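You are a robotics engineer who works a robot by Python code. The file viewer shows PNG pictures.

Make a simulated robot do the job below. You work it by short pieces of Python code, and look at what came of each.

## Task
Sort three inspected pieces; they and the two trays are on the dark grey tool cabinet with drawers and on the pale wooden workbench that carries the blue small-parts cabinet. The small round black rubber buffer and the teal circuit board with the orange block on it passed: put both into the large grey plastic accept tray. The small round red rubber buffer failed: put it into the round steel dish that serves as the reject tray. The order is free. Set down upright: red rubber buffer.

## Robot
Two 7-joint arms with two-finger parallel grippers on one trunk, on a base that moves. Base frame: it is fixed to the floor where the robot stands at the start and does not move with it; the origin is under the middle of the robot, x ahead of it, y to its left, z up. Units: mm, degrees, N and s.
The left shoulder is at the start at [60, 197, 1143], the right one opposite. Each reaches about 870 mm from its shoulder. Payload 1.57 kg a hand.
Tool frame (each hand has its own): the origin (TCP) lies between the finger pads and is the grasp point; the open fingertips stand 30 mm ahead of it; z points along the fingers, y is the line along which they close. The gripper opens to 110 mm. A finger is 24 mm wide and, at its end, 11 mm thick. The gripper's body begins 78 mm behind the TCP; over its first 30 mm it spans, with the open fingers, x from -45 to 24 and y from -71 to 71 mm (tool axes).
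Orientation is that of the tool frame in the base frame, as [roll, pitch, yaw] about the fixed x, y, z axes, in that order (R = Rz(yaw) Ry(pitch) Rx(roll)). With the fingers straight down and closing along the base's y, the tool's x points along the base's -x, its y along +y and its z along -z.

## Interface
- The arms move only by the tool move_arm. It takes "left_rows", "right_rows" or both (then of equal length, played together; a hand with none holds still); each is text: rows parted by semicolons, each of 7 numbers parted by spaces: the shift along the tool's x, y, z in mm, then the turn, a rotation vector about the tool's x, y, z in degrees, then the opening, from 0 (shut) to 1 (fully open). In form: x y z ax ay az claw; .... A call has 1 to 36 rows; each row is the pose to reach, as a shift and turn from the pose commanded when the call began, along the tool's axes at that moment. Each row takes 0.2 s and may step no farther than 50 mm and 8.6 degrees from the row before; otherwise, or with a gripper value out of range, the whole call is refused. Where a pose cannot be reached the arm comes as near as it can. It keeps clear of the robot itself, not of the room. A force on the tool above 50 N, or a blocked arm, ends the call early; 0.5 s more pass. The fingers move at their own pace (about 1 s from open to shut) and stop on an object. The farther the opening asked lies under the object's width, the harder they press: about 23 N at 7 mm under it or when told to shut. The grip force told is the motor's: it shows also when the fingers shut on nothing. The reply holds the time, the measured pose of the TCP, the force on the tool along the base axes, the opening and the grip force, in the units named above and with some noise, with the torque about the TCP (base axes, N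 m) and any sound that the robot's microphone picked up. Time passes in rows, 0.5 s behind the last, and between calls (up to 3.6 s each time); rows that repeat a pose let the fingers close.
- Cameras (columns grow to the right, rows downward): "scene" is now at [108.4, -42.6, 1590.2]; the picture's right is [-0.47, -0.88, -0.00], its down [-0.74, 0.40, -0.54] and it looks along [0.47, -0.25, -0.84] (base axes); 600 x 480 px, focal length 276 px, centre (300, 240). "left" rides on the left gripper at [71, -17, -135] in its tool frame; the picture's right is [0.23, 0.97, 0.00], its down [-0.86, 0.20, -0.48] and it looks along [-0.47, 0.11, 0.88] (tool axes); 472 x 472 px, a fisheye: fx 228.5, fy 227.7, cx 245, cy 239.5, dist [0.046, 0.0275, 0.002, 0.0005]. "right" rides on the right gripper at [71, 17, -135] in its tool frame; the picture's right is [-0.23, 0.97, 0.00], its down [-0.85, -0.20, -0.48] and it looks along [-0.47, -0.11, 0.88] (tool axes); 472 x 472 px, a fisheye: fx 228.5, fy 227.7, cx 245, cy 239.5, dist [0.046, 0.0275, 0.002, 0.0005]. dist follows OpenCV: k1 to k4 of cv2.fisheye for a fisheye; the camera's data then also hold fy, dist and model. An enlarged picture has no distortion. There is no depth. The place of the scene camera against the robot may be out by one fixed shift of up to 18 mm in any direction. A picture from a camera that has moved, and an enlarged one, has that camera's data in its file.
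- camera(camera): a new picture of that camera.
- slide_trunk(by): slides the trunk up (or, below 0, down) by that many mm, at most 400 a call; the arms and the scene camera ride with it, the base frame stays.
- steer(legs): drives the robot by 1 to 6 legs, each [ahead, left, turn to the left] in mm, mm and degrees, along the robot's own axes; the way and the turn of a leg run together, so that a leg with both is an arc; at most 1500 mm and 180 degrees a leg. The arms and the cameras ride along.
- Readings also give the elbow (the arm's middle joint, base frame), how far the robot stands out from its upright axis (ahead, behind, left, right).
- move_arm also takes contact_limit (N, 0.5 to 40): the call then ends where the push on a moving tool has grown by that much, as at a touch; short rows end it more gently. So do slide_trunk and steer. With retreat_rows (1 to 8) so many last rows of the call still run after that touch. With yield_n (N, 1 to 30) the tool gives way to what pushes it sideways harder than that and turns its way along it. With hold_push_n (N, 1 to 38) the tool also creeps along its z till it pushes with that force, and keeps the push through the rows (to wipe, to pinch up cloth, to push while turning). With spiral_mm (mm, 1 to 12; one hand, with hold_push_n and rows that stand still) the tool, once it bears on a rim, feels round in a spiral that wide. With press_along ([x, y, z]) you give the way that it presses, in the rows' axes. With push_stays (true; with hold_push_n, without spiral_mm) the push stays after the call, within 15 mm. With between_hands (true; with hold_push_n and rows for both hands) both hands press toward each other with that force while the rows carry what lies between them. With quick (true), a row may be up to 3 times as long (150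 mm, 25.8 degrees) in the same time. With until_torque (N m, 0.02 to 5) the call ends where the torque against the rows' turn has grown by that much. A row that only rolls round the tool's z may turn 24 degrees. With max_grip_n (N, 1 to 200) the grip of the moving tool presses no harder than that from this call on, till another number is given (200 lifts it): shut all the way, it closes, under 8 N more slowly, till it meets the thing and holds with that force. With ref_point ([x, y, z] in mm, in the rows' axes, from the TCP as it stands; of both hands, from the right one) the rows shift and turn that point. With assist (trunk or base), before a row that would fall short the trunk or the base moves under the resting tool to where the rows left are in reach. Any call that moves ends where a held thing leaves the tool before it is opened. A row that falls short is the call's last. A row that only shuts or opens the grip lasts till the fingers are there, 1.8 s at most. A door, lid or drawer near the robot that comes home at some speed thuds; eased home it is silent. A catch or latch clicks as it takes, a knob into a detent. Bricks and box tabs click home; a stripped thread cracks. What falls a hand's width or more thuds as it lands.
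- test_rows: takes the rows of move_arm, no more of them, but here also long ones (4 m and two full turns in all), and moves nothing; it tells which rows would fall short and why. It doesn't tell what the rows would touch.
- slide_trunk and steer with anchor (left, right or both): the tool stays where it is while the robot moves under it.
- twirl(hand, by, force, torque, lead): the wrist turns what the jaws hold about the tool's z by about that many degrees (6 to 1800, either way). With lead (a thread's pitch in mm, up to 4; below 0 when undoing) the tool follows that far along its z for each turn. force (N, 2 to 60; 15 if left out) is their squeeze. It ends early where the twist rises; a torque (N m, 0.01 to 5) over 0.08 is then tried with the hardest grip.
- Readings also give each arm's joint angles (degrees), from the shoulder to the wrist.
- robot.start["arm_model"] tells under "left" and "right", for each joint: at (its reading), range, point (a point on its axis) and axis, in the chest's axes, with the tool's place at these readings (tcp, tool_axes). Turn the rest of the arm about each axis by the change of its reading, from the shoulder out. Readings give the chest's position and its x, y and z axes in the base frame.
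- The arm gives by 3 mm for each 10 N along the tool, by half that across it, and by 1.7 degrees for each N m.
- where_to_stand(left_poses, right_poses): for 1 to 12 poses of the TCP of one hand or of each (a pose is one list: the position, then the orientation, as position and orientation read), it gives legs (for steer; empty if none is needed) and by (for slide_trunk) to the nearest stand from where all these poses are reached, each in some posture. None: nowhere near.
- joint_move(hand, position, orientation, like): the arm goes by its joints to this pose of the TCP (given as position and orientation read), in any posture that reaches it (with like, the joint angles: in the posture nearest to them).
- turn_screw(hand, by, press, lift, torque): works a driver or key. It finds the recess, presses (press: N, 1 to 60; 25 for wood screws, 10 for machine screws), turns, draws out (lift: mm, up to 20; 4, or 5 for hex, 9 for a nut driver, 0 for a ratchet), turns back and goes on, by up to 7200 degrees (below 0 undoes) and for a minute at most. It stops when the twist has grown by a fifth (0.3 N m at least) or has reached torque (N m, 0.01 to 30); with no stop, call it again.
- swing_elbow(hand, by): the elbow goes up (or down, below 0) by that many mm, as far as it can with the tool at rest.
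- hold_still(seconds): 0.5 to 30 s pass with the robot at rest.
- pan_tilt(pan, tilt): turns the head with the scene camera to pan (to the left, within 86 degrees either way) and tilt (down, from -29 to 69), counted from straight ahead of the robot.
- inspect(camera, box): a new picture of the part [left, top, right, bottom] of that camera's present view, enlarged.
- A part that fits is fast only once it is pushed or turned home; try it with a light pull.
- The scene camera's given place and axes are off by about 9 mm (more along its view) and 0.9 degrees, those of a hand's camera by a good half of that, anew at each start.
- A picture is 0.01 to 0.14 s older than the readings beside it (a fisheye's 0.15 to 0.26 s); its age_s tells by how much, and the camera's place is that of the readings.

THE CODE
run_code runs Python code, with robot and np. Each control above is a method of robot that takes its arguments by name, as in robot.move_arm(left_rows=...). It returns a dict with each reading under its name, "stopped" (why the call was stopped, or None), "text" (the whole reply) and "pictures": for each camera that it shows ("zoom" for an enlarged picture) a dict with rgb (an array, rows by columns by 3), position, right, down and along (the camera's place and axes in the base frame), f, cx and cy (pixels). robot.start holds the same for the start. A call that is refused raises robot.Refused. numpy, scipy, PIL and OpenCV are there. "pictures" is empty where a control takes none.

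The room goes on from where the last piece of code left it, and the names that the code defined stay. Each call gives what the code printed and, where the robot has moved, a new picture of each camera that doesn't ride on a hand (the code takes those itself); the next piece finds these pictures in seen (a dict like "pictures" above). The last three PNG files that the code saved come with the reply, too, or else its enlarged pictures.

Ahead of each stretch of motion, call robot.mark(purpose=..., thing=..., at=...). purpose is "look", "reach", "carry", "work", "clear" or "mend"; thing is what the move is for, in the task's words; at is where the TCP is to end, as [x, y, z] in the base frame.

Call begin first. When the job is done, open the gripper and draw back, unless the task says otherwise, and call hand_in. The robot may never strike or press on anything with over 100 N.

Request:
begin()

```text
The code runs in /workdir/runs/start0.
clock: 0.0
left_position: [508.0, -21.4, 1179.3]
left_orientation: [-180.0, 0.0, -179.9]
left_wrist_force: [-1.2, 1.1, -0.5]
left_wrist_torque: [0.0, -0.02, 0.01]
left_width: 109.9
left_finger_force: 0.0
left_joint angles: [-24.7, 29.8, 2.1, 61.2, -1.0, 88.9, 26.5]
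left_elbow: [229.6, 118.3, 1393.9]
right_position: [296.1, -340.9, 1202.5]
right_orientation: [179.9, -0.1, -179.9]
right_wrist_force: [-0.1, 0.3, 0.7]
right_wrist_torque: [-0.01, -0.03, 0.02]
right_width: 110.0
right_finger_force: 0.1
right_joint angles: [8.9, -14.4, -18.0, 111.2, -4.4, 82.4, -25.8]
right_elbow: [11.7, -203.7, 1453.4]
trunk travel left (down, up): [-638.0, 352.0]
robot x, y, heading: [2.7, -1.8, 0.0]
stands out: [557.0, 290.0, 285.0, 412.0]
chest position: [1.2, -0.7, 1141.4]
chest axes: [[1.0, 0.0, -0.0016], [0.0, 1.0, 0.0011], [0.0016, -0.0011, 1.0]]
head pan, tilt: [-28.3, 57.4]
at 0 s; pictures: scene
```

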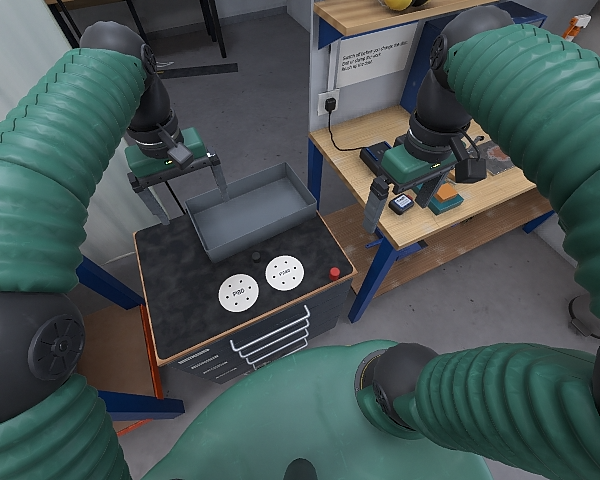

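```python
from PIL import Image
import cv2, json
print(robot.start.keys())
def save(p,name,scale=1):
    im=Image.fromarray(p['rgb'])
    if scale!=1: im=im.resize((int(im.width*scale),int(im.height*scale)),Image.LANCZOS)
    im.save(name)
s0=robot.camera(camera='scene')['pictures']['scene']
print({k:v for k,v in s0.items() if k!='rgb'})
save(s0,'s0.png',2)
l0=robot.camera(camera='left')['pictures']['left']; save(l0,'l0.png',2)
r0=robot.camera(camera='right')['pictures']['right']; save(r0,'r0.png',2)
print({k:v for k,v in l0.items() if k!='rgb'})
print({k:v for k,v in r0.items() if k!='rgb'})
print(robot.start['arm_model'])
```

```text
dict_keys(['stopped', 'text', 'clock', 'left_position', 'left_orientation', 'left_wrist_force', 'left_wrist_torque', 'left_width', 'left_finger_force', 'left_joint angles', 'left_elbow', 'right_position', 'right_orientation', 'right_wrist_force', 'right_wrist_torque', 'right_width', 'right_finger_force', 'right_joint angles', 'right_elbow', 'trunk travel left (down, up)', 'robot x, y, heading', 'stands out', 'chest position', 'chest axes', 'head pan, tilt', 'pictures', 'arm_model'])
{'position': array([ 108.4,  -42.6, 1590.2]), 'right': array([-4.733e-01, -8.809e-01, -2.000e-04]), 'down': array([-0.7428,  0.3993, -0.5374]), 'along': array([ 0.4735, -0.2542, -0.8433]), 'f': 276.1, 'cx': 300.0, 'cy': 240.0, 'age_s': 0.015}
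{'position': array([ 434.9,  -37.1, 1314.5]), 'right': array([-0.2251,  0.9743,  0.0028]), 'down': array([0.8568, 0.1966, 0.4766]), 'along': array([ 0.4639,  0.1098, -0.8791]), 'f': 228.5, 'cx': 245.0, 'cy': 239.5, 'fy': 227.7, 'dist': array([0.046 , 0.0275, 0.002 , 0.0005]), 'model': 'fisheye', 'age_s': 0.163}
{'position': array([ 223.1, -324.8, 1336. ]), 'right': array([0.227 , 0.9738, 0.0011]), 'down': array([ 0.8554, -0.1998,  0.4778]), 'along': array([ 0.4656, -0.1076, -0.8785]), 'f': 228.5, 'cx': 245.0, 'cy': 239.5, 'fy': 227.7, 'dist': array([0.046 , 0.0275, 0.002 , 0.0005]), 'model': 'fisheye', 'age_s': 0.212}
{'left': {'at': [-24.68, 29.83, 2.11, 61.21, -1.04, 88.91, 26.48], 'range': [[-129.0, 129.0], [-18.0, 155.0], [-147.0, 147.0], [2.0, 147.0], [-164.0, 164.0], [-115.0, 115.0], [-172.0, 172.0]], 'point': [[58.4, 198.4, -99.2], [58.2, 198.5, 0.8], [100.2, 179.2, 81.8], [225.6, 120.2, 253.0], [315.0, 76.3, 286.9], [503.2, -17.6, 283.5], [503.4, -17.7, 213.5]], 'axis': [[-0.0016, 0.0011, 1.0], [0.4175, 0.9087, -0.0004], [-0.4506, 0.2067, -0.8685], [0.4462, 0.8947, -0.0186], [-0.8946, 0.4465, 0.016], [0.4466, 0.8948, -0.0004], [-0.0026, 0.0018, 1.0]], 'slides': [False, False, False, False, False, False, False], 'tcp': [503.8, -18.0, 40.5], 'tool_axes': [[-1.0, 0.0008, -0.0026], [0.0008, 1.0, -0.0018], [0.0026, -0.0018, -1.0]]}, 'right': {'at': [8.93, -14.35, -18.0, 111.25, -4.42, 82.43, -25.82], 'range': [[-129.0, 129.0], [-18.0, 155.0], [-147.0, 147.0], [2.0, 147.0], [-164.0, 164.0], [-115.0, 115.0], [-172.0, 172.0]], 'point': [[58.4, -196.0, -98.7], [58.2, -195.9, 1.3], [35.2, -192.2, 91.5], [12.3, -199.5, 310.5], [103.6, -246.7, 332.8], [291.3, -337.6, 305.5], [291.5, -337.7, 235.5]], 'axis': [[0.0016, -0.0011, -1.0], [0.1552, 0.9879, -0.0009], [-0.2464, 0.0396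, 0.9684], [0.4432, 0.8932, 0.0763], [0.8926, -0.4319, -0.1294], [0.4355, 0.9002, -0.0001], [0.0021, -0.0011, -1.0]], 'slides': [False, False, False, False, False, False, False], 'tcp': [291.9, -337.9, 62.5], 'tool_axes': [[-1.0, 0.0, -0.0021], [0.0, 1.0, -0.0011], [0.0021, -0.0011, -1.0]]}}
at 0 s; pictures: s0.png, l0.png, r0.png
```

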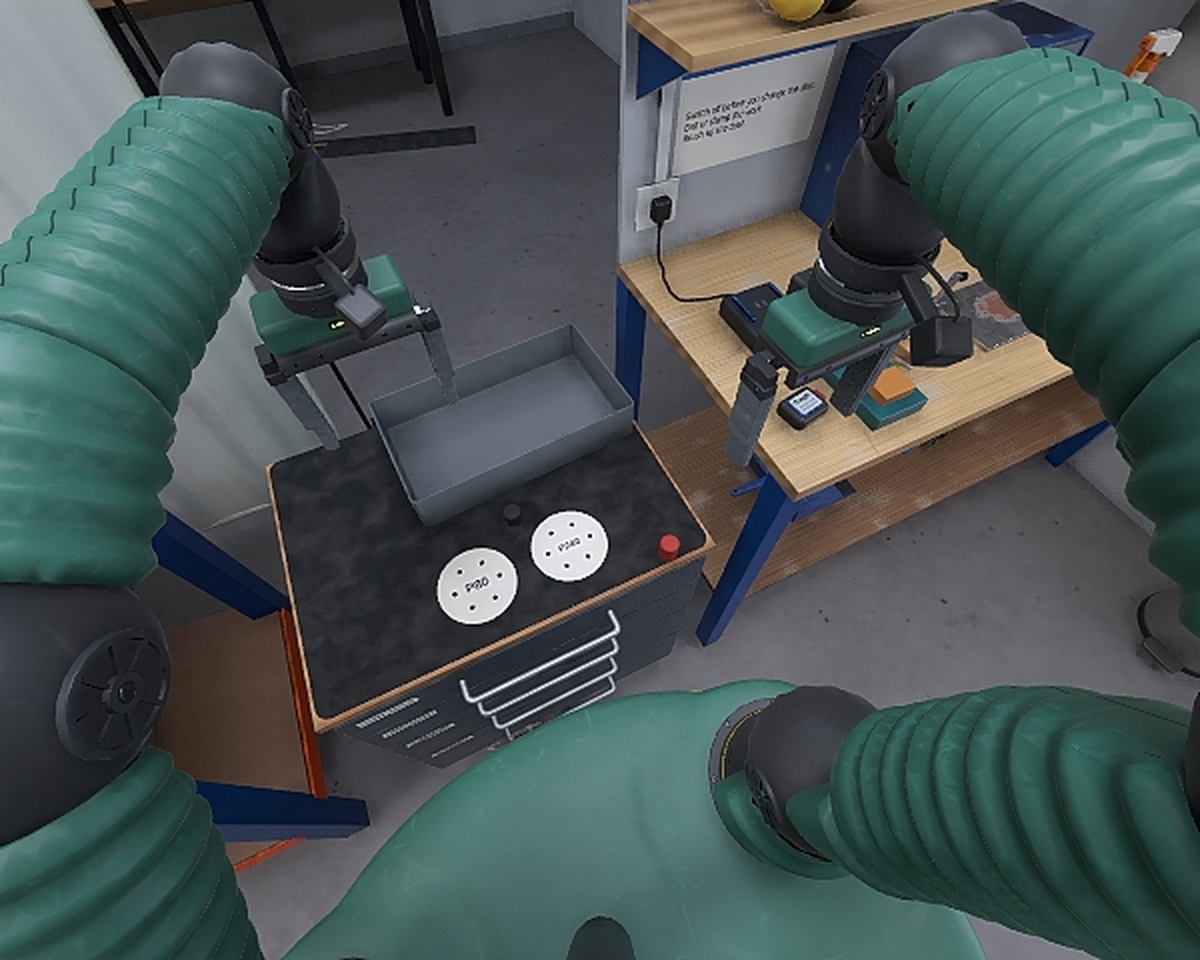

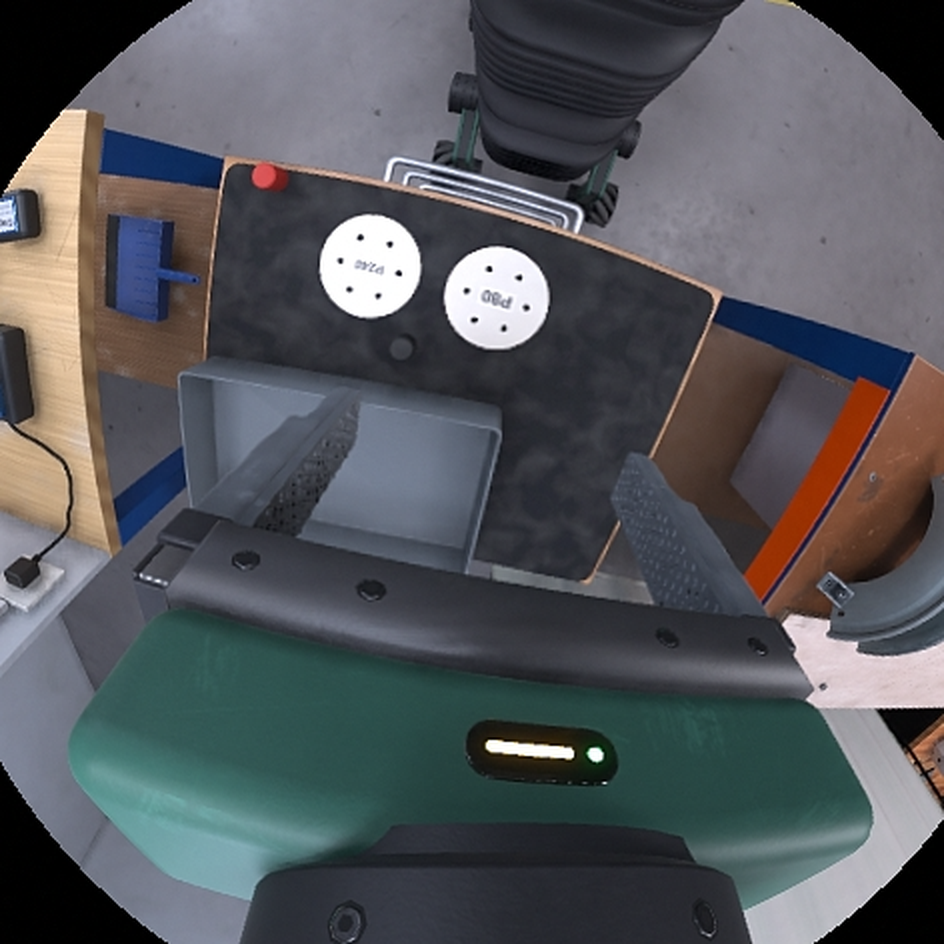

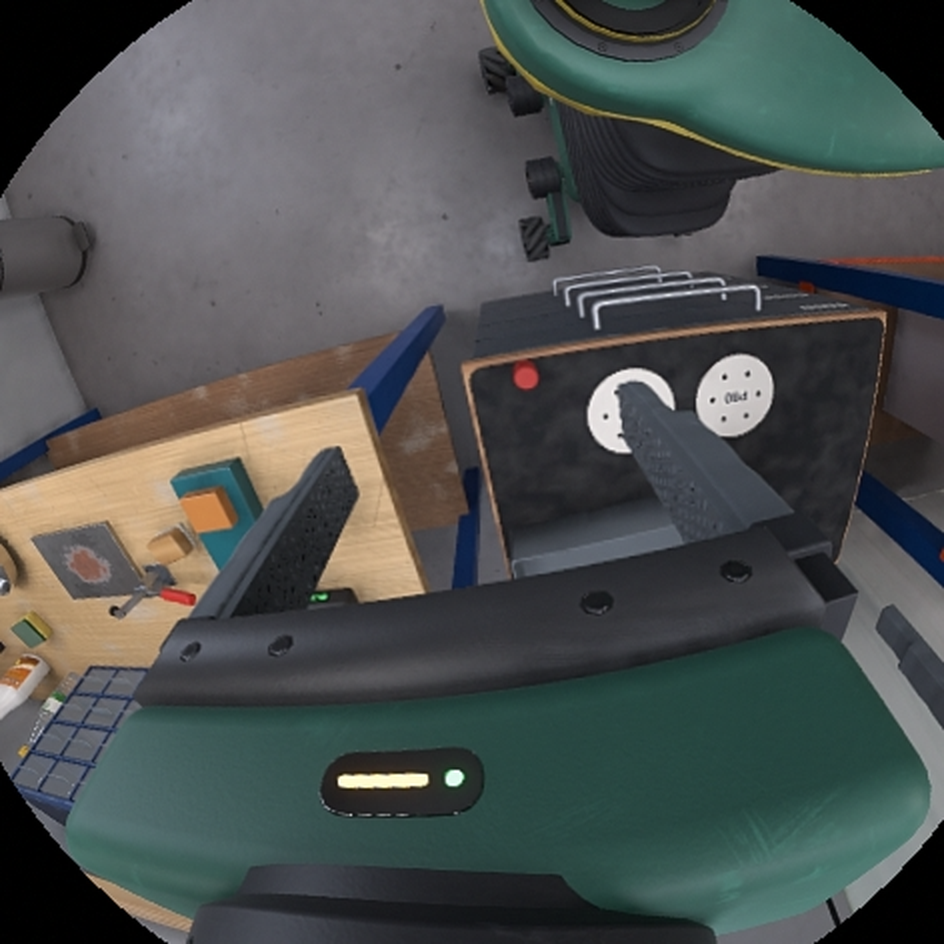

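```python
def ray(p,u,v):
    x=(u-p['cx'])/p['f']; y=(v-p['cy'])/p.get('fy',p['f'])
    if p.get('model')=='fisheye':
        td=np.hypot(x,y); k=p['dist']; t=td
        for i in range(30):
            f=t*(1+k[0]*t**2+k[1]*t**4+k[2]*t**6+k[3]*t**8)-td
            d=1+3*k[0]*t**2+5*k[1]*t**4+7*k[2]*t**6+9*k[3]*t**8
            t-=f/d
        s=np.sin(t)/max(td,1e-9); d=np.array([x*s,y*s,np.cos(t)])
    else:
        d=np.array([x,y,1.]); d/=np.linalg.norm(d)
    return np.array(p['position'],float), d[0]*np.array(p['right'])+d[1]*np.array(p['down'])+d[2]*np.array(p['along'])
def proj(p,P):
    d=np.array(P,float)-p['position']; x,y,z=d@p['right'],d@p['down'],d@p['along']
    if p.get('model')=='fisheye':
        r=np.hypot(x,y); t=np.arctan2(r,z); k=p['dist']
        td=t*(1+k[0]*t**2+k[1]*t**4+k[2]*t**6+k[3]*t**8)
        return np.array([p['cx']+p['f']*td*x/r,p['cy']+p['fy']*td*y/r])
    return np.array([p['cx']+p['f']*x/z,p['cy']+p.get('fy',p['f'])*y/z])
def atz(p,u,v,z):
    o,d=ray(p,u,v); return o+d*(z-o[2])/d[2]
def tri(*obs):
    A=np.zeros((3,3)); b=np.zeros(3); rs=[]
    for p,u,v in obs:
        o,d=ray(p,u,v); M=np.eye(3)-np.outer(d,d); A+=M; b+=M@o; rs.append((o,d,M))
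    P=np.linalg.solve(A,b)
    return P.round(1),[round(float(np.linalg.norm(M@(P-o))),1) for o,d,M in rs]
def zoom(cam,box,name=None):
    z=robot.inspect(camera=cam,box=box)['pictures']['zoom']
    if name: save(z,name)
    return z
np.set_printoptions(suppress=True,precision=2)
z1=zoom('scene',[230,225,350,300],'z1.png')
z2=zoom('right',[0,190,150,340],'z2.png')
z3=zoom('scene',[380,140,500,240],'z3.png')
print({k:v for k,v in z1.items() if k!='rgb'},z1['rgb'].shape)
print({k:v for k,v in z2.items() if k!='rgb'},z2['rgb'].shape)
print('red',tri((s0,335,271.5),(l0,132.5,88.5),(r0,263,188)))
print('black',tri((s0,256,256),(l0,200.5,174)))
print('P80',tri((s0,238.5,293),(l0,248.5,149),(r0,367.5,197.5)))
print('P240',tri((s0,284.5,273),(l0,185,133),(r0,316,205)))
print('bench corner',tri((s0,398,248),(l0,43,55),(r0,179,195.5)))
```

```text
{'position': array([ 108.4,  -42.6, 1590.2]), 'right': array([-0.47, -0.88, -0.  ]), 'down': array([-0.74,  0.4 , -0.54]), 'along': array([ 0.47, -0.25, -0.84]), 'f': 1380.4, 'cx': 350.0, 'cy': 127.5, 'age_s': 0.015} (480, 600, 3)
{'position': array([ 223.1, -324.8, 1336. ]), 'right': array([0.23, 0.97, 0.  ]), 'down': array([ 0.86, -0.2 ,  0.48]), 'along': array([ 0.47, -0.11, -0.88]), 'f': 386.0, 'cx': 641.2, 'cy': 165.3, 'age_s': 0.212} (472, 472, 3)
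red (array([ 392.8, -317.3,  780.2]), [14.0, 9.2, 8.1])
black (array([ 563.6, -117.3,  800.9]), [7.1, 7.1])
P80 (array([487.3, -20. , 752.2]), [9.1, 5.9, 8.4])
P240 (array([ 480.6, -179.4,  749.7]), [11.2, 6.9, 8.1])
bench corner (array([ 337.4, -498.2,  870.2]), [11.0, 6.6, 6.0])
at 0 s; pictures: z1.png, z2.png, z3.png
```

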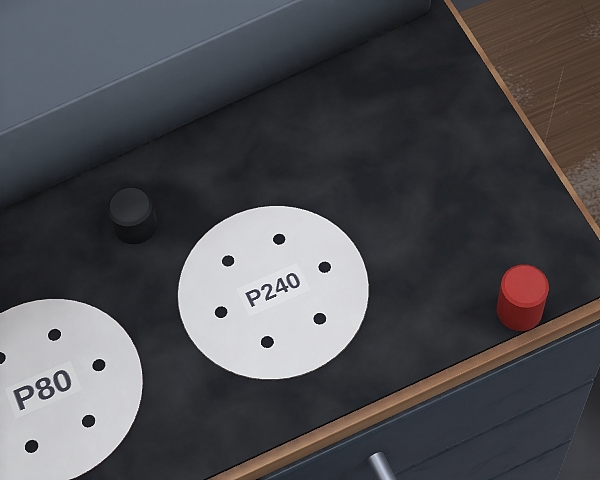

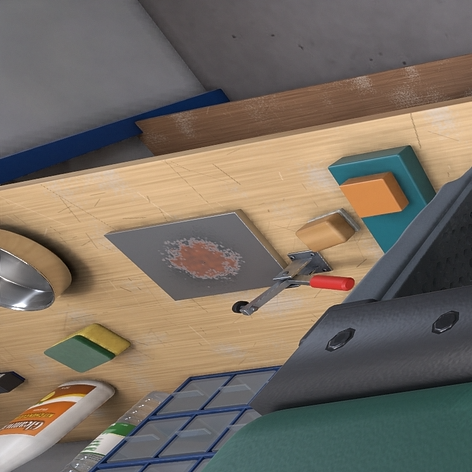

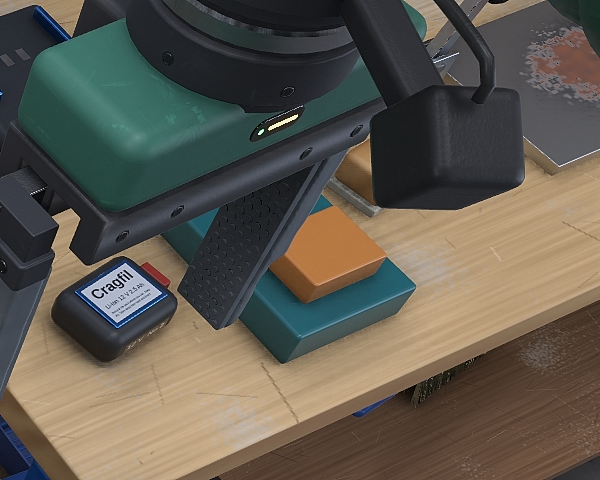

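```python
zs=zoom('scene',[205,225,325,321],'zs.png')
zl=zoom('left',[150,70,290,210],'zl.png')
zr=zoom('right',[245,130,405,290],'zr.png')
```

```text
at 0 s; pictures: zs.png, zl.png, zr.png
```

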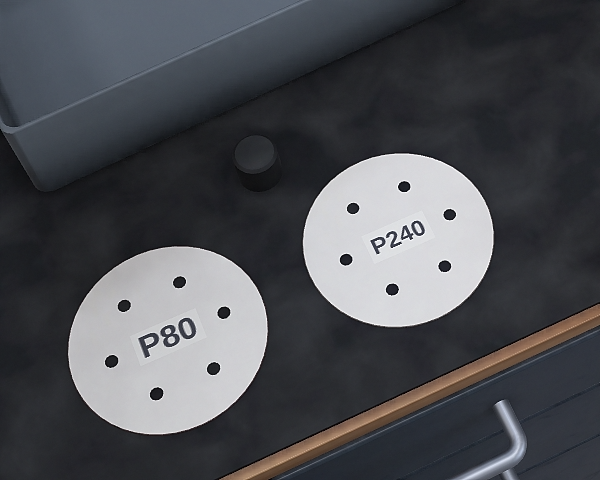

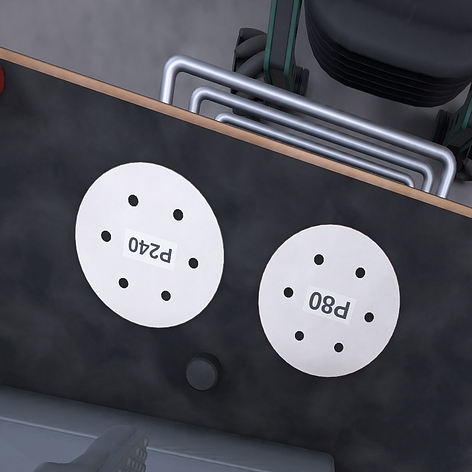

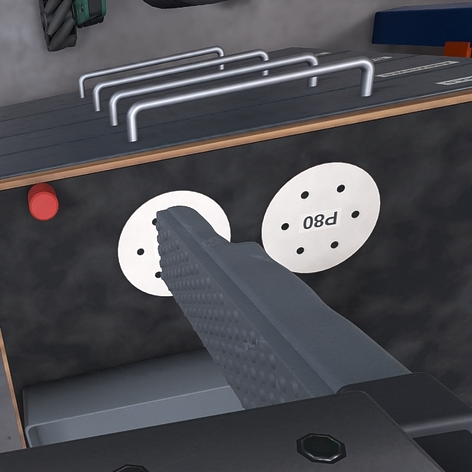

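```python
zs2=zoom('scene',[305,185,425,281],'zs2.png')
zl2=zoom('left',[20,40,150,170]); save(zl2,'zl2.png',2)
zr2=zoom('right',[165,140,285,260]); save(zr2,'zr2.png',2)
```

```text
at 0 s; pictures: zs2.png, zl2.png, zr2.png
```

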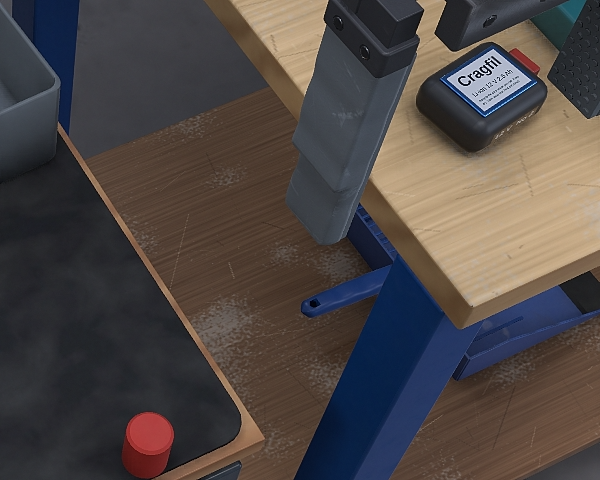

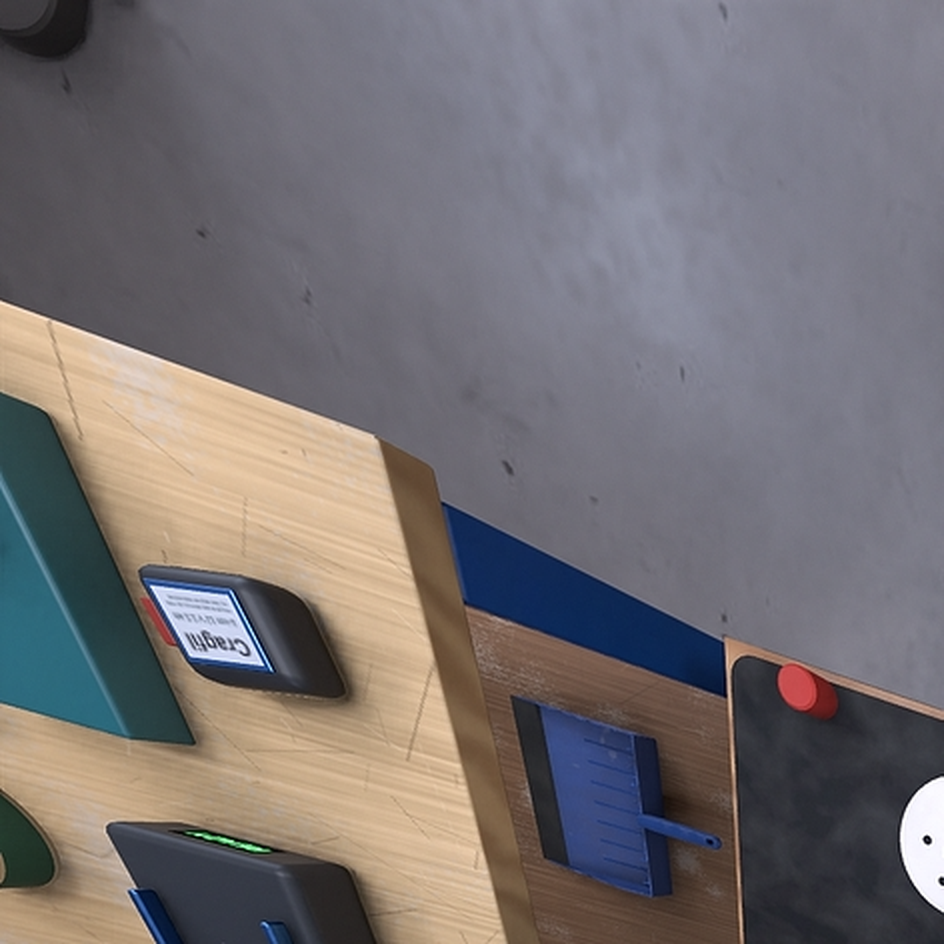

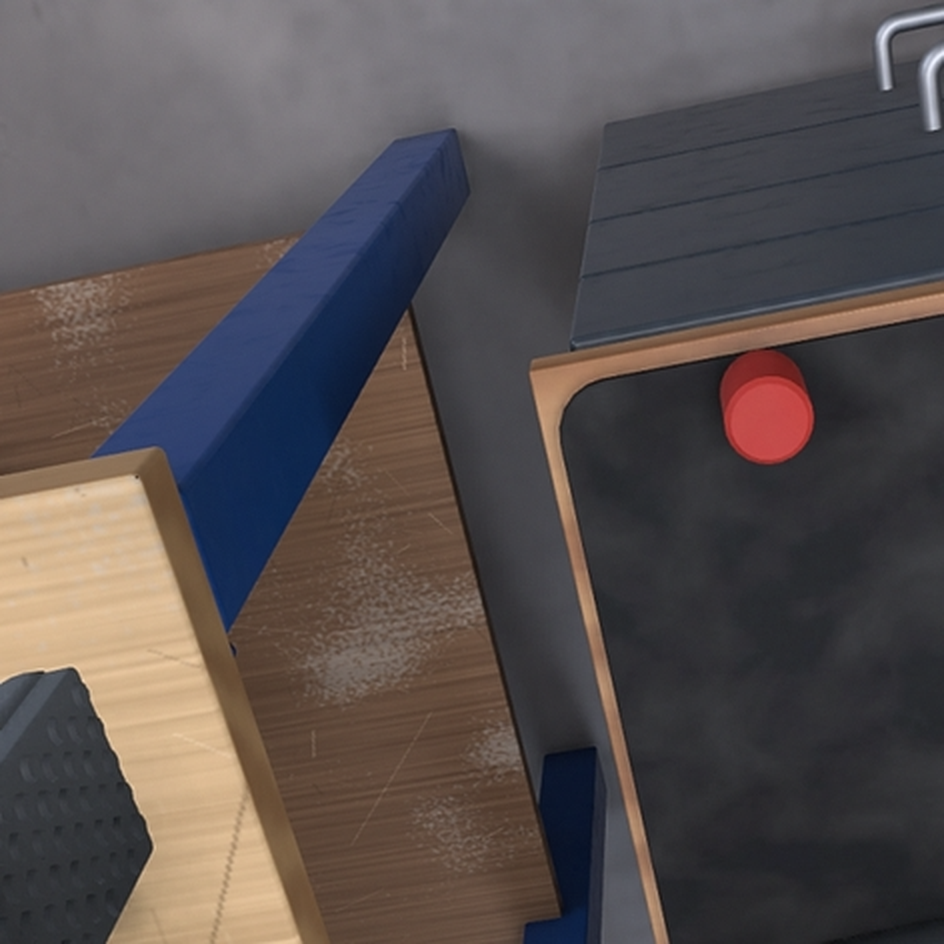

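```python
zs3=zoom('scene',[120,140,330,308]); save(zs3,'zs3.png',2)
zl3=zoom('left',[70,140,270,340]); save(zl3,'zl3.png',2)
zr3=zoom('right',[60,205,150,295]); save(zr3,'zr3.png',2)
```

```text
at 0 s; pictures: zs3.png, zl3.png, zr3.png
```

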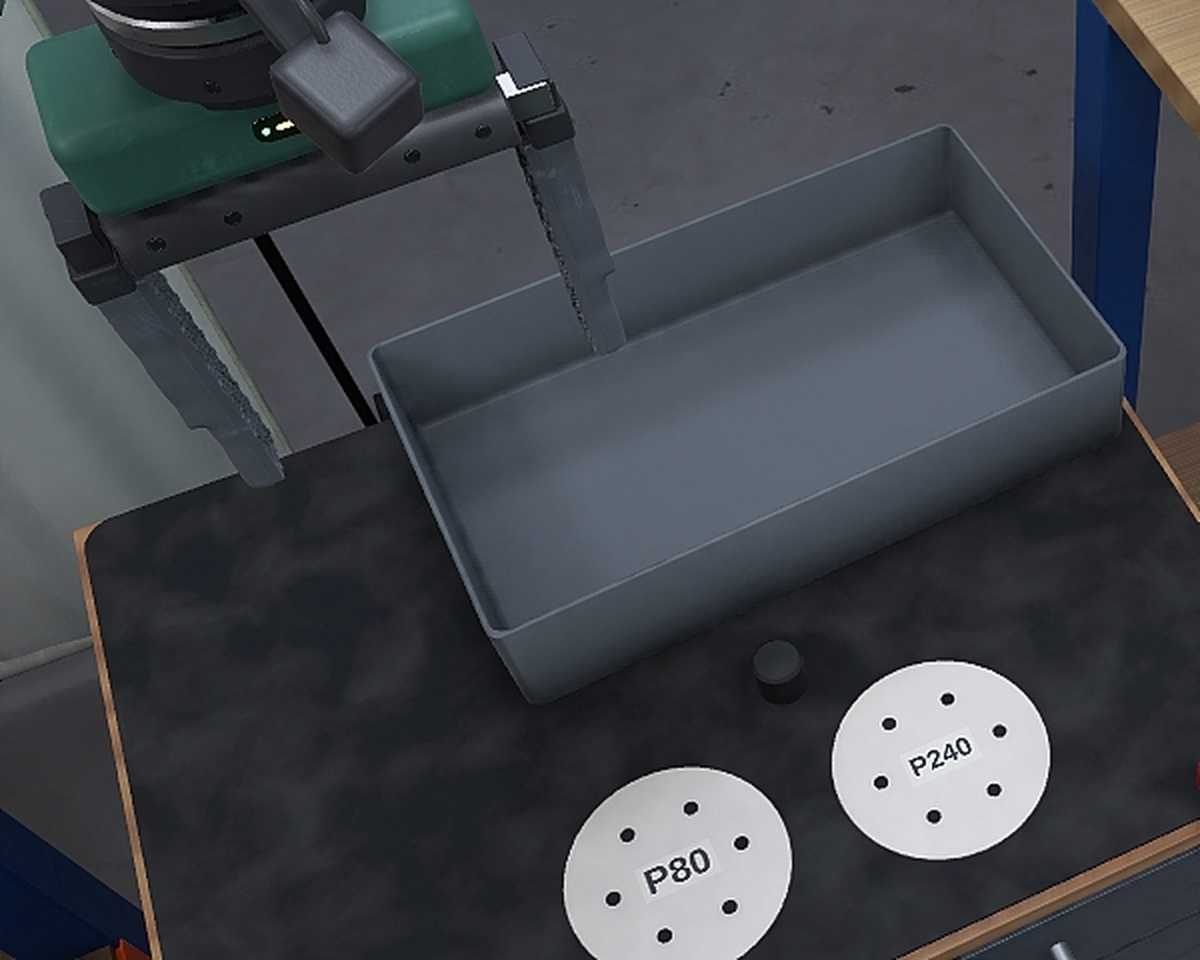

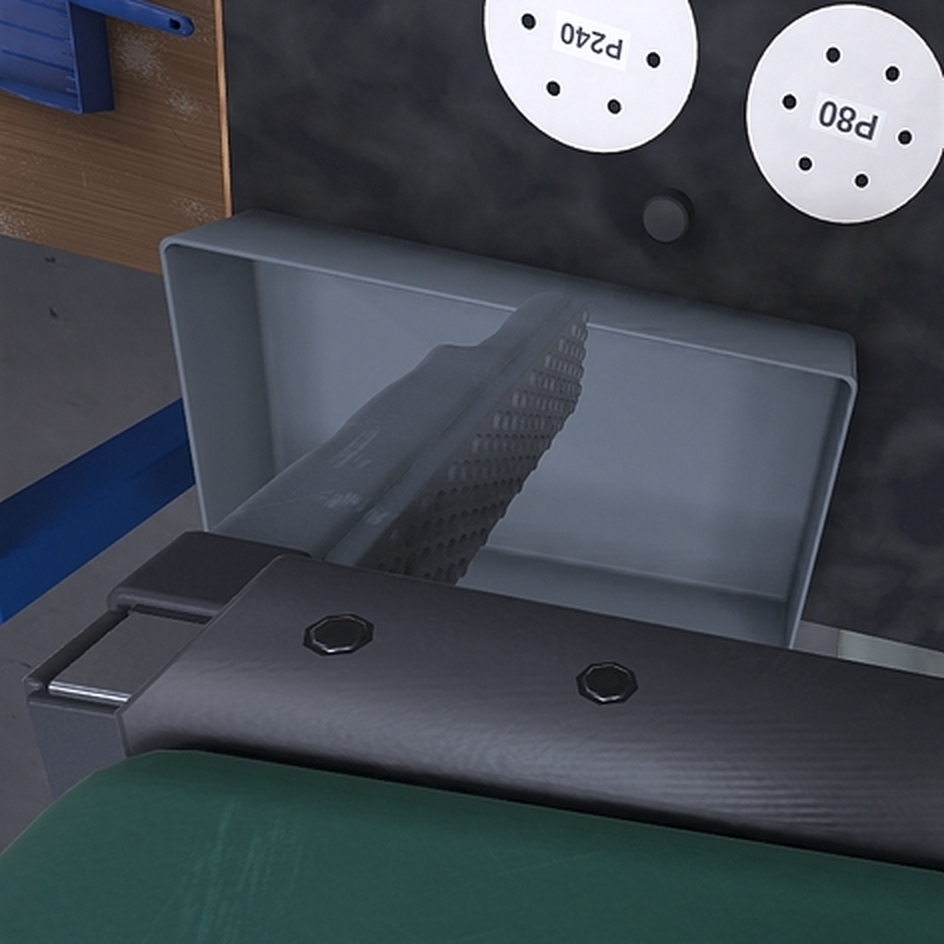

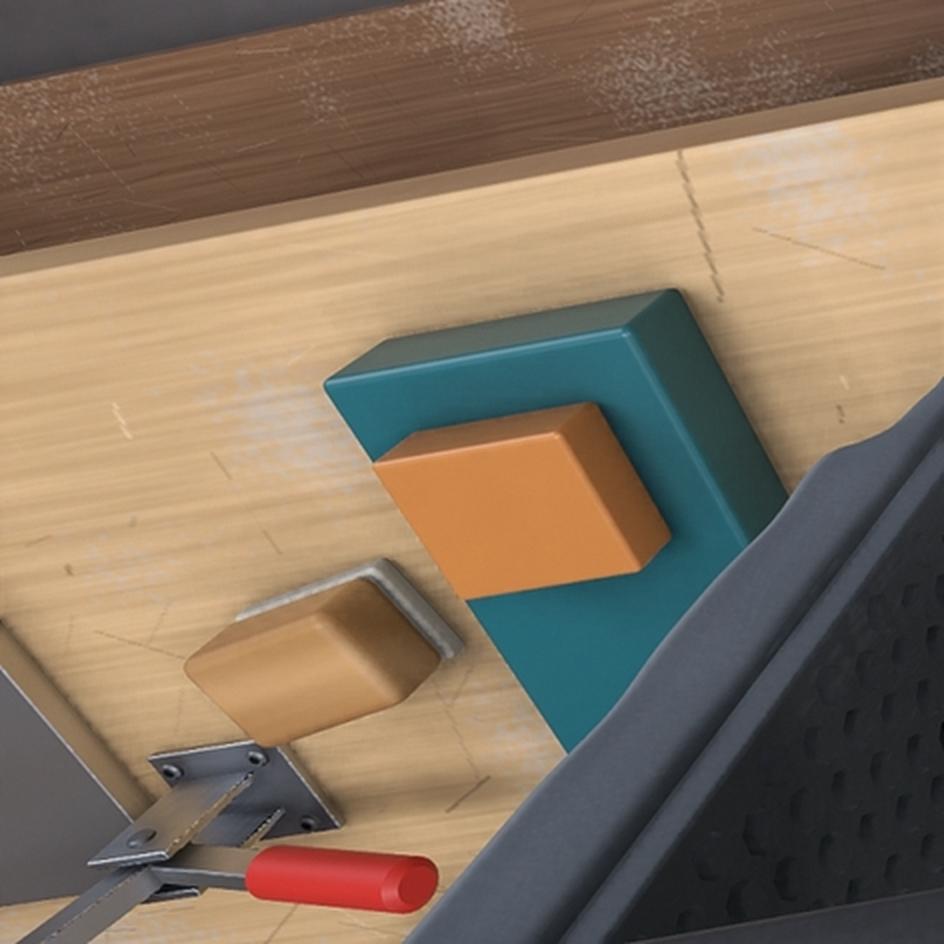

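```python
from scipy.spatial.transform import Rotation as Rot
from scipy.optimize import least_squares
for p in (s0,z1,z3,zs,zs2,zs3): p['cam']='scene'
for p in (l0,zl,zl2,zl3): p['cam']='left'
for p in (r0,z2,zr,zr2,zr3): p['cam']='right'
CAL={c:np.zeros(6) for c in ('scene','left','right')}
def cor(p,cal=None):
    c=(cal or CAL)[p['cam']]
    M=np.array([p['right'],p['down'],p['along']]).T
    M2=M@Rot.from_rotvec(np.radians(c[3:])).as_matrix()
    q={k:v for k,v in p.items()}
    q['position']=p['position']+M@c[:3]; q['right'],q['down'],q['along']=M2.T
    return q
h=lambda p,u,v:(p,u/2,v/2)
OBS={
'a1':[(zs,111.5,361),(zl,369,317),(zr,355.5,214)],
'a2':[(zs,124,305.5),(zl,338.5,347.5),(zr,335,244.5)],
'a3':[(zs,179.5,282),(zl,299,336),(zr,300,250.5)],
'a4':[(zs,223.5,313),(zl,288.5,292.5),(zr,285,226.5)],
'a5':[(zs,213.5,368.5),(zl,319,259.5),(zr,304.5,195)],
'a6':[(zs,156.5,393.5),(zl,360,272.5),(zr,340.5,188.5)],
'b1':[(zs,346,259.5),(zl,193.5,263)],
'b2':[(zs,353,208.5),(zl,166,296)],
'b3':[(zs,404,187),(zl,123.5,283)],
'b4':[(zs,449.5,215),(zl,106,236.5),(zr,140,252)],
'b5':[(zs,444.5,266),(zl,133,200)],
'b6':[(zs,392,289.5),(zl,178,214.5)],
'redtop':[(zs2,149.5,433),h(zl2,797,687),h(zr2,769,419.5)],
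'blacktop':[(zs,254.5,155),h(zl3,665,219)],
'benchcorner':[(zs2,472,305),h(zl2,378,438),h(zr2,139,476)],
'cabcorner':[(zs2,264,437),h(zl2,724,636),h(zr2,530,372)],
'panhole':[(zs2,314,303),h(zl2,709,842)],
'scratch':[(z3,262,363),h(zl2,81,440),h(zr3,721,301)],
'brd_fl':[(z3,299,340),h(zr3,625,330)],
'brd_fr':[(z3,416,286),h(zr3,325,384)],
'brd_flb':[(z3,282,364),h(zr3,678,289),h(zl2,47,413)],
'or_fl':[(z3,314,288),h(zr3,559,432)],
'or_fr':[(z3,386,255),h(zr3,374,464)],
'or_br':[(z3,335,206),h(zr3,467,599)],
'tray_fl':[h(zs3,497,635),h(zl3,853,380)],
'tray_fr':[h(zs3,1124,353),h(zl3,163,243)],
'legfoot':[h(s0,711,646),h(zr2,455,128)],
'cabL':[h(s0,316,731),h(l0,722,294),h(r0,886,313)],
'plate':[(z3,559,166),(z2,236,211)],
}
def Rof(o): return Rot.from_euler('xyz',o,degrees=True).as_matrix()
st=robot.start
def tp(hand,v,st=st): return np.array(st[hand+'_position'])+Rof(st[hand+'_orientation'])@np.array(v)
for v in ([0,60,30],[0,-60,30]):
    print('L',proj(zs3,tp('left',v))*2, 'R',proj(zs2,tp('right',v)),proj(z3,tp('right',v)))
FIX=[(h(zs3,265,482),tp('left',[5,60,30]),3),(h(zs3,608,349),tp('left',[5,-60,30]),3),((zs2,326,236),tp('right',[0,60,30]),3),((z3,207,320),tp('right',[0,-55,30]),3)]
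def BA(OBS,FIX,planes=[],zs_={},verbose=True):
    names=list(OBS); cams=list(CAL)
    P0=np.array([tri(*OBS[n])[0] for n in names])
    def res(x):
        cal={c:x[6*i:6*i+6] for i,c in enumerate(cams)}
        P=dict(zip(names,x[18:].reshape(-1,3))); r=[]; cache={}
        def C(p):
            if id(p) not in cache: cache[id(p)]=cor(p,cal)
            return cache[id(p)]
        for n in names:
            for p,u,v in OBS[n]:
                o,d=ray(C(p),u,v); w=P[n]-o; L=np.linalg.norm(w)
                r+=list(np.cross(d,w)/np.hypot(L*0.8/p['f'],0.5))
        for (p,u,v),Q,s in FIX:
            o,d=ray(C(p),u,v); r+=list(np.cross(d,Q-o)/s)
        for pl in planes:
            z=np.array([P[n][2] for n in pl]); r+=list((z-z.mean())/0.5)
        for n,(z,s) in zs_.items(): r.append((P[n][2]-z)/s)
        for c in cams:
            k=1 if c=='scene' else 0.55
            r+=list(cal[c]/(k*np.array([5,5,8,.55,.55,.55])))
        return np.array(r)
    s=least_squares(res,np.r_[np.zeros(18),P0.ravel()],loss='soft_l1',f_scale=2)
    for i,c in enumerate(cams): CAL[c]=s.x[6*i:6*i+6]
    cov=np.linalg.inv(s.jac.T@s.jac); sd=np.sqrt(np.diag(cov))
    if verbose:
        print(CAL,s.cost)
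        for i,n in enumerate(names): print(n,s.x[18+3*i:21+3*i],sd[18+3*i:21+3*i],tri(*[(cor(p),u,v) for p,u,v in OBS[n]])[1])
    return dict(zip(names,s.x[18:].reshape(-1,3)))
PL=[[a+str(i) for a in 'ab' for i in range(1,7)],['benchcorner','scratch','brd_flb'],['brd_fl','brd_fr'],['or_fl','or_fr','or_br'],['tray_fl','tray_fr'],['cabL','cabcorner']]
PT=BA(OBS,FIX,PL,{'legfoot':(0,2)})
```

```text
L [267.96 491.45] R [308.57 247.41] [-51.77 453.51]
L [600.55 362.91] R [563.15 124.64] [192.64 335.65]
{'scene': array([ 2.01,  2.45,  5.53, -0.61, -0.49,  0.23]), 'left': array([-2.81,  2.63, -1.06,  0.08, -0.01, -0.43]), 'right': array([ 2.81,  3.22,  5.08, -0.23, -0.27,  0.1 ])} 20.21178739046394
a1 [495.27  20.26 741.98] [3.79 2.73 7.82] [0.2, 0.1, 0.3]
a2 [527.37  -0.13 741.97] [4.05 2.63 7.83] [0.0, 0.3, 0.3]
a3 [525.75 -38.34 741.91] [4.02 2.45 7.82] [0.0, 0.2, 0.2]
a4 [491.83 -55.52 741.91] [3.73 2.37 7.82] [0.1, 0.0, 0.1]
a5 [459.86 -35.26 741.93] [3.48 2.42 7.82] [0.1, 0.2, 0.2]
a6 [461.61   2.59 741.95] [3.51 2.61 7.82] [0.2, 0.1, 0.2]
b1 [ 487.94 -141.7   741.93] [3.7  2.35 7.82] [0.2, 0.2]
b2 [ 519.98 -162.1   741.9 ] [3.98 2.43 7.82] [0.2, 0.2]
b3 [ 518.08 -199.96  741.91] [3.97 2.59 7.82] [0.2, 0.2]
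b4 [ 484.62 -217.73  741.84] [3.68 2.62 7.81] [0.3, 0.2, 0.4]
b5 [ 452.48 -197.2   741.96] [3.44 2.53 7.82] [0.2, 0.2]
b6 [ 454.16 -159.2   741.94] [3.44 2.38 7.82] [0.2, 0.2]
redtop [ 395.14 -316.63  778.86] [3.09 3.12 7.48] [0.3, 0.3, 0.3]
blacktop [ 575.   -117.5   767.83] [4.92 2.4  8.99] [0.2, 0.2]
benchcorner [ 341.52 -498.26  872.32] [2.88 4.85 6.74] [1.3, 1.5, 0.3]
cabcorner [ 371.03 -397.17  735.98] [3.14 3.97 8.08] [0.5, 0.5, 0.4]
panhole [ 607.64 -709.36  313.3 ] [ 9.27 14.63 24.66] [2.0, 2.0]
scratch [ 381.66 -662.36  872.3 ] [3.4  6.96 6.76] [0.2, 0.8, 0.6]
brd_fl [ 380.65 -688.56  882.27] [ 5.72 13.1  14.28] [0.5, 0.5]
brd_fr [ 376.93 -790.28  882.29] [ 5.79 15.89 14.29] [0.5, 0.5]
brd_flb [ 374.73 -673.32  872.32] [3.38 7.11 6.76] [0.3, 0.7, 0.9]
or_fl [ 399.81 -707.6   904.65] [ 8.84 19.81 20.53] [0.8, 0.8]
or_fr [ 397.66 -769.35  904.67] [ 8.82 22.32 20.54] [1.0, 1.0]
or_br [ 448.3  -771.05  904.67] [10.72 22.39 20.54] [1.6, 1.6]
tray_fl [631.1   17.72 826.92] [5.24 2.72 7.79] [0.5, 0.5]
tray_fr [ 639.99 -388.31  826.89] [5.44 4.54 7.78] [0.6, 0.6]
legfoot [ 353.25 -496.16    0.15] [5.46 5.44 2.  ] [7.0, 7.0]
cabL [402.02 264.67 735.95] [3.75 5.38 8.1 ] [1.0, 0.8, 0.6]
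plate [ 414.83 -978.67  871.61] [12.8  39.83 29.27] [0.9, 0.9]
at 0 s; pictures: none, as the robot has not moved
```

```python
A=lambda o,z: atz(cor(o[0]),o[1],o[2],z).round(1)
for z in (892,897,902,907): print(z,A((z3,299,340),z),A(h(zr3,625,330),z),A(h(zr3,325,384),z),A(h(zl2,130,738),z))
print('bottoms',A(h(zr3,678,289),872),A(h(zr3,385,339),872),A(h(zl2,196,744),872))
for z in (917,922,927): print('or',z,[A(h(zr3,*q),z) for q in [(559,432),(374,464),(467,599),(641,571)]])
print('or base',[A(h(zr3,*q),902) for q in [(596,403),(671,535)]])
print('disc',A((zs,68,347),742),A((zs,268,332),742),A((zs,176,246),742),A((zs,157,434),742))
print('red',A(h(zr2,724,419),779),A(h(zr2,814,419),779),A(h(zr2,769,375),779),A(h(zr2,769,464),779))
print('black',A((zs,234,155),768),A((zs,275,155),768))
for z in (738,742,746,750): print('black bottom near',A((zs,264,191),z),'red',A((zs2,145,479),z))
print('tray rim',[A(h(zs3,*q),827) for q in [(497,635),(1124,353),(945,125),(370,352)]])
print('tray floor',[A(h(zs3,*q),745) for q in [(952,213),(420,428),(535,703)]])
print('dish',[A((z2,*q),z) for q,z in [((52,293),910),((0,250),910),((30,311),910),((0,306),910),((72,280),875),((0,230),875)]])
print('battery',[A(h(zl2,*q),z) for q,z in [((143,600),890),((168,645),890),((140,570),900),((345,690),872)]])
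print('block',[A(h(zr3,*q),z) for q,z in [((385,558),872),((464,645),872),((237,615),872)]])
print('clamp handle',[A(h(zr3,415,885),z) for z in (950,980,1010)], A(h(zr3,340,825),875),A(h(zr3,150,757),875))
print('vac',A(h(s0,1140,620),30),A(h(r0,92,237),30),A(h(s0,1047,462),0))
print('wheels',A(h(r0,535,258),50),A(h(r0,481,68),50),A(h(l0,612,222),50))
```

```text
892 [ 376.6 -679.3  892. ] [ 377.6 -680.9  892. ] [ 373.3 -780.   892. ] [ 534.6 -692.8  892. ]
897 [ 374.7 -674.8  897. ] [ 375.9 -676.9  897. ] [ 371.6 -774.8  897. ] [ 533.4 -685.1  897. ]
902 [ 372.8 -670.2  902. ] [ 374.2 -672.8  902. ] [ 370.  -769.6  902. ] [ 532.3 -677.4  902. ]
907 [ 370.8 -665.6  907. ] [ 372.5 -668.8  907. ] [ 368.3 -764.4  907. ] [ 531.1 -669.7  907. ]
bottoms [ 375.2 -673.7  872. ] [ 369.8 -772.4  872. ] [ 532.5 -680.6  872. ]
or 917 [array([ 395. , -697.1,  917. ]), array([ 392.3, -756.5,  917. ]), array([ 442.6, -757.8,  917. ]), array([ 445.4, -699.6,  917. ])]
or 922 [array([ 393. , -692.6,  922. ]), array([ 390.4, -751.3,  922. ]), array([ 440.1, -752.6,  922. ]), array([ 442.8, -695.1,  922. ])]
or 927 [array([ 391. , -688.1,  927. ]), array([ 388.4, -746.1,  927. ]), array([ 437.5, -747.3,  927. ]), array([ 440.2, -690.6,  927. ])]
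or base [array([ 394.5, -694.3,  902. ]), array([ 442.9, -696.8,  902. ])]
disc [517.8  41.6 742. ] [465.9 -75.7 742. ] [551.  -45.9 742. ] [437.3  11.8 742. ]
red [ 391.2 -331.6  779. ] [ 398.3 -301.7  779. ] [ 380.  -313.8  779. ] [ 410.3 -319.7  779. ]
black [ 581.5 -105.2  768. ] [ 568.3 -129.5  768. ]
black bottom near [ 563.  -114.6  738. ] red [ 383.  -310.1  738. ]
black bottom near [ 560.8 -114.2  742. ] red [ 381.7 -308.8  742. ]
black bottom near [ 558.7 -113.9  746. ] red [ 380.4 -307.6  746. ]
black bottom near [ 556.5 -113.6  750. ] red [ 379.1 -306.3  750. ]
tray rim [array([631.2,  17.2, 827. ]), array([ 639.3, -387.9,  827. ]), array([ 873. , -381.1,  827. ]), array([864.7,  23.2, 827. ])]
tray floor [array([ 871.1, -380.9,  745. ]), array([865.9,  19.2, 745. ]), array([631.9,  18.6, 745. ])]
dish [array([  464.7, -1309.5,   910. ]), array([  378.7, -1300.9,   910. ]), array([  488.7, -1381.4,   910. ]), array([  468.8, -1416.5,   910. ]), array([  467.9, -1331.4,   875. ]), array([  360.5, -1342.5,   875. ])]
battery [array([ 452.3, -643.9,  890. ]), array([ 473.3, -641.9,  890. ]), array([ 437.1, -623.2,  900. ]), array([ 474.3, -565.2,  872. ])]
block [array([ 444.1, -822.1,  872. ]), array([ 483.2, -817.1,  872. ]), array([ 453.6, -886.3,  872. ])]
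clamp handle [array([ 522.1, -803.5,  950. ]), array([ 499.1, -765.9,  980. ]), array([ 476.2, -728.3, 1010. ])] [ 545.8 -906.8  875. ] [ 500.8 -953.9  875. ]
vac [ -175.6 -1613.3    30. ] [ -238.5 -1533.3    30. ] [  319.1 -1873.5     0. ]
wheels [ 282.8 -215.4   50. ] [-243.4 -237.6   50. ] [277.6 251.9  50. ]
at 0 s; pictures: none, as the robot has not moved
```

```python
def Rt(yaw=0,tilt=0):
    R0=np.array([[-1,0,0],[0,1,0],[0,0,-1.]])
    return Rot.from_euler('z',yaw,degrees=True).as_matrix()@Rot.from_euler('y',-tilt,degrees=True).as_matrix()@R0
def eul(R): return list(Rot.from_matrix(R).as_euler('xyz',degrees=True).round(2))
def pose(P,R): return [float(a) for a in list(P)+eul(R)]
print(Rt(0,20))
Lp=[pose([569,-117,773],Rt(0,20)),pose([700,-70,776],Rt(0,20)),pose([700,-70,880],Rt(0,20))]
Rp=[pose([442,-725,905],Rt(-2.4,20)),pose([730,-270,778],Rt(1,20)),pose([730,-270,900],Rt(1,20)),pose([395,-317,780],Rt(0,0))]
print(robot.where_to_stand(left_poses=Lp,right_poses=Rp)['text'])
print(robot.where_to_stand(left_poses=Lp)['text'])
print(robot.where_to_stand(right_poses=Rp)['text'])
print(robot.where_to_stand(right_poses=[pose([420,-1380,915],Rt(0,0))])['text'])
print('bench back corner',A(h(s0,620,265),872),'shelf',[A(h(s0,690,62),z) for z in (1250,1300,1350,1400)])
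```

```text
[[-0.94  0.    0.34]
 [ 0.    1.    0.  ]
 [-0.34  0.   -0.94]]
legs: [[75.0, -75.0, 0.0]]
by: -100.0
legs: [[75.0, -75.0, 0.0]]
by: -100.0
legs: [[75.0, -75.0, 0.0]]
by: 0.0
legs: [[75.0, -825.0, 0.0]]
by: 0.0
bench back corner [ 930.6 -523.1  872. ] shelf [array([ 818.5, -558.9, 1250. ]), array([ 712.3, -482. , 1300. ]), array([ 606. , -405.1, 1350. ]), array([ 499.8, -328.2, 1400. ])]
at 0 s; pictures: scene
```

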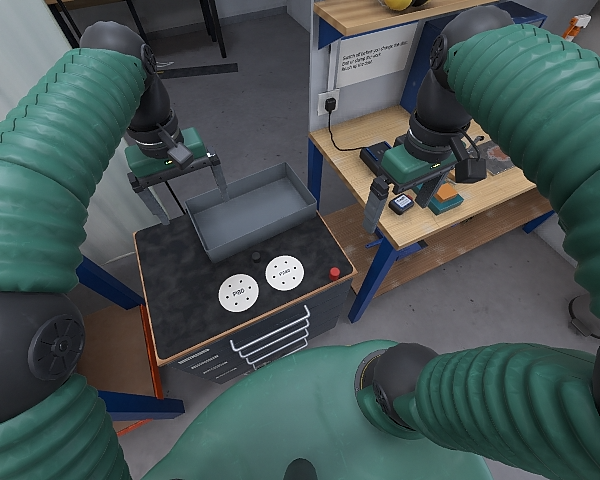

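```python
from scipy.spatial.transform import Slerp
ST=dict(robot.start)
CMD={hd:(np.array(ST[hd+'_position'],float),Rof(ST[hd+'_orientation']),1.0) for hd in ('left','right')}
def path(start,wps,vmax=42,wmax=7,n=None,rnd=40):
    """poses along a rounded polyline with eased speed. wps: (P,R,claw)"""
    pts=[start]+list(wps)
    P=np.array([p[0] for p in pts],float); Rs=Rot.from_matrix([p[1] for p in pts]); C=np.array([p[2] for p in pts],float)
    seg=np.array([max(np.linalg.norm(P[i+1]-P[i]),np.degrees((Rs[i].inv()*Rs[i+1]).magnitude())*vmax/wmax,1e-3) for i in range(len(P)-1)])
    S=np.r_[0,np.cumsum(seg)]; L=S[-1]; sl=Slerp(S,Rs)
    def at(s):
        w=min(rnd,s,L-s); ss=np.clip(np.linspace(s-w,s+w,21),0,L)
        return (np.array([np.interp(ss,S,P[:,k]).mean() for k in range(3)]),sl(ss).mean().as_matrix(),float(np.interp(s,S,C)))
    if n is None: n=max(2,int(np.ceil(L/vmax+1.8)))
    wts=np.array([min(1,0.35+0.4*i,0.35+0.4*(n-1-i)) for i in range(n)])
    return [at(min(s,L)) for s in np.cumsum(wts)/wts.sum()*L]
def rows(start,poses):
    P0,R0=start[0],start[1]; out=[]
    for P,R,c in poses:
        d=R0.T@(np.array(P)-P0); a=np.degrees(Rot.from_matrix(R0.T@R).as_rotvec())
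        out.append(' '.join('%.2f'%v for v in np.r_[d,a])+' %.3f'%np.clip(c,0,1))
    return '; '.join(out)
def show(r,hands=('left','right')):
    print('t',r.get('clock'),'stopped',r['stopped'],'base',r.get('robot x, y, heading'),'chest',r.get('chest position'))
    for hd in hands:
        print(hd,*[r.get(hd+'_'+k) for k in ('position','orientation','wrist_force','wrist_torque','width','finger_force','joint angles','elbow')])
    for l in r['text'].splitlines():
        if not l.startswith(('left_','right_','clock','trunk','robot x','stands','chest','head')): print('  |',l)
def go(left=None,right=None,**kw):
    global ST
    a={}
    if left: a['left_rows']=rows(CMD['left'],left)
    if right: a['right_rows']=rows(CMD['right'],right)
    r=robot.move_arm(**a,**kw); ST=r
    for hd,ps in (('left',left),('right',right)):
        if ps:
            CMD[hd]=ps[-1] if not r['stopped'] else (np.array(r[hd+'_position'],float),Rof(r[hd+'_orientation']),ps[-1][2])
    show(r,[hd for hd,ps in (('left',left),('right',right)) if ps]); return r
def sync(r,hands=('left','right')):
    for hd in hands: CMD[hd]=(np.array(r[hd+'_position'],float),Rof(r[hd+'_orientation']),CMD[hd][2])
V=lambda *a: np.array(a,float)
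for sh in (V(0,-170,-80),V(20,-170,-80),V(20,-170,0)):
    print('shift',sh)
    Lw=[(V(569,-117,880)-sh,Rt(0,20),.6),(V(569,-117,773)-sh,Rt(0,20),.6),(V(569,-117,890)-sh,Rt(0,20),.6),(V(705,-70,890)-sh,Rt(0,20),.6),(V(705,-70,776)-sh,Rt(0,20),.6)]
    Rw=[(V(442,-725,1000)-sh,Rt(-2.4,20),1),(V(442,-725,905)-sh,Rt(-2.4,20),1),(V(430,-725,1000)-sh,Rt(-2.4,20),1),(V(735,-270,910)-sh,Rt(1,20),1),(V(735,-270,778)-sh,Rt(1,20),1),(V(700,-270,900)-sh,Rt(1,20),1),(V(395,-317,880)-sh,Rt(0,0),1),(V(395,-317,780)-sh,Rt(0,0),1)]
    print(robot.test_rows(left_rows=rows(CMD['left'],Lw))['text'])
    print(robot.test_rows(right_rows=rows(CMD['right'],Rw))['text'])
```

```text
shift [   0. -170.  -80.]
every row is in reach
right hand would fall short: row 7, 8 (row 7: the arm would meet the other arm; short by 265.0 mm and 17.0 degrees; another posture of the arm reaches the last pose; with assist the robot looks for a place from which the rows are in reach)
shift [  20. -170.  -80.]
every row is in reach
right hand would fall short: row 4, 7, 8 (row 4: the arm would meet the other arm; short by 10.0 mm and 0.0 degrees; another posture of the arm reaches the last pose; with assist the robot looks for a place from which the rows are in reach)
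shift [  20. -170.    0.]
every row is in reach
right hand would fall short: row 4, 7, 8 (row 4: the arm would meet the other arm; short by 23.0 mm and 0.0 degrees; another posture of the arm reaches the last pose; with assist the robot looks for a place from which the rows are in reach)
at 0 s; pictures: scene
```

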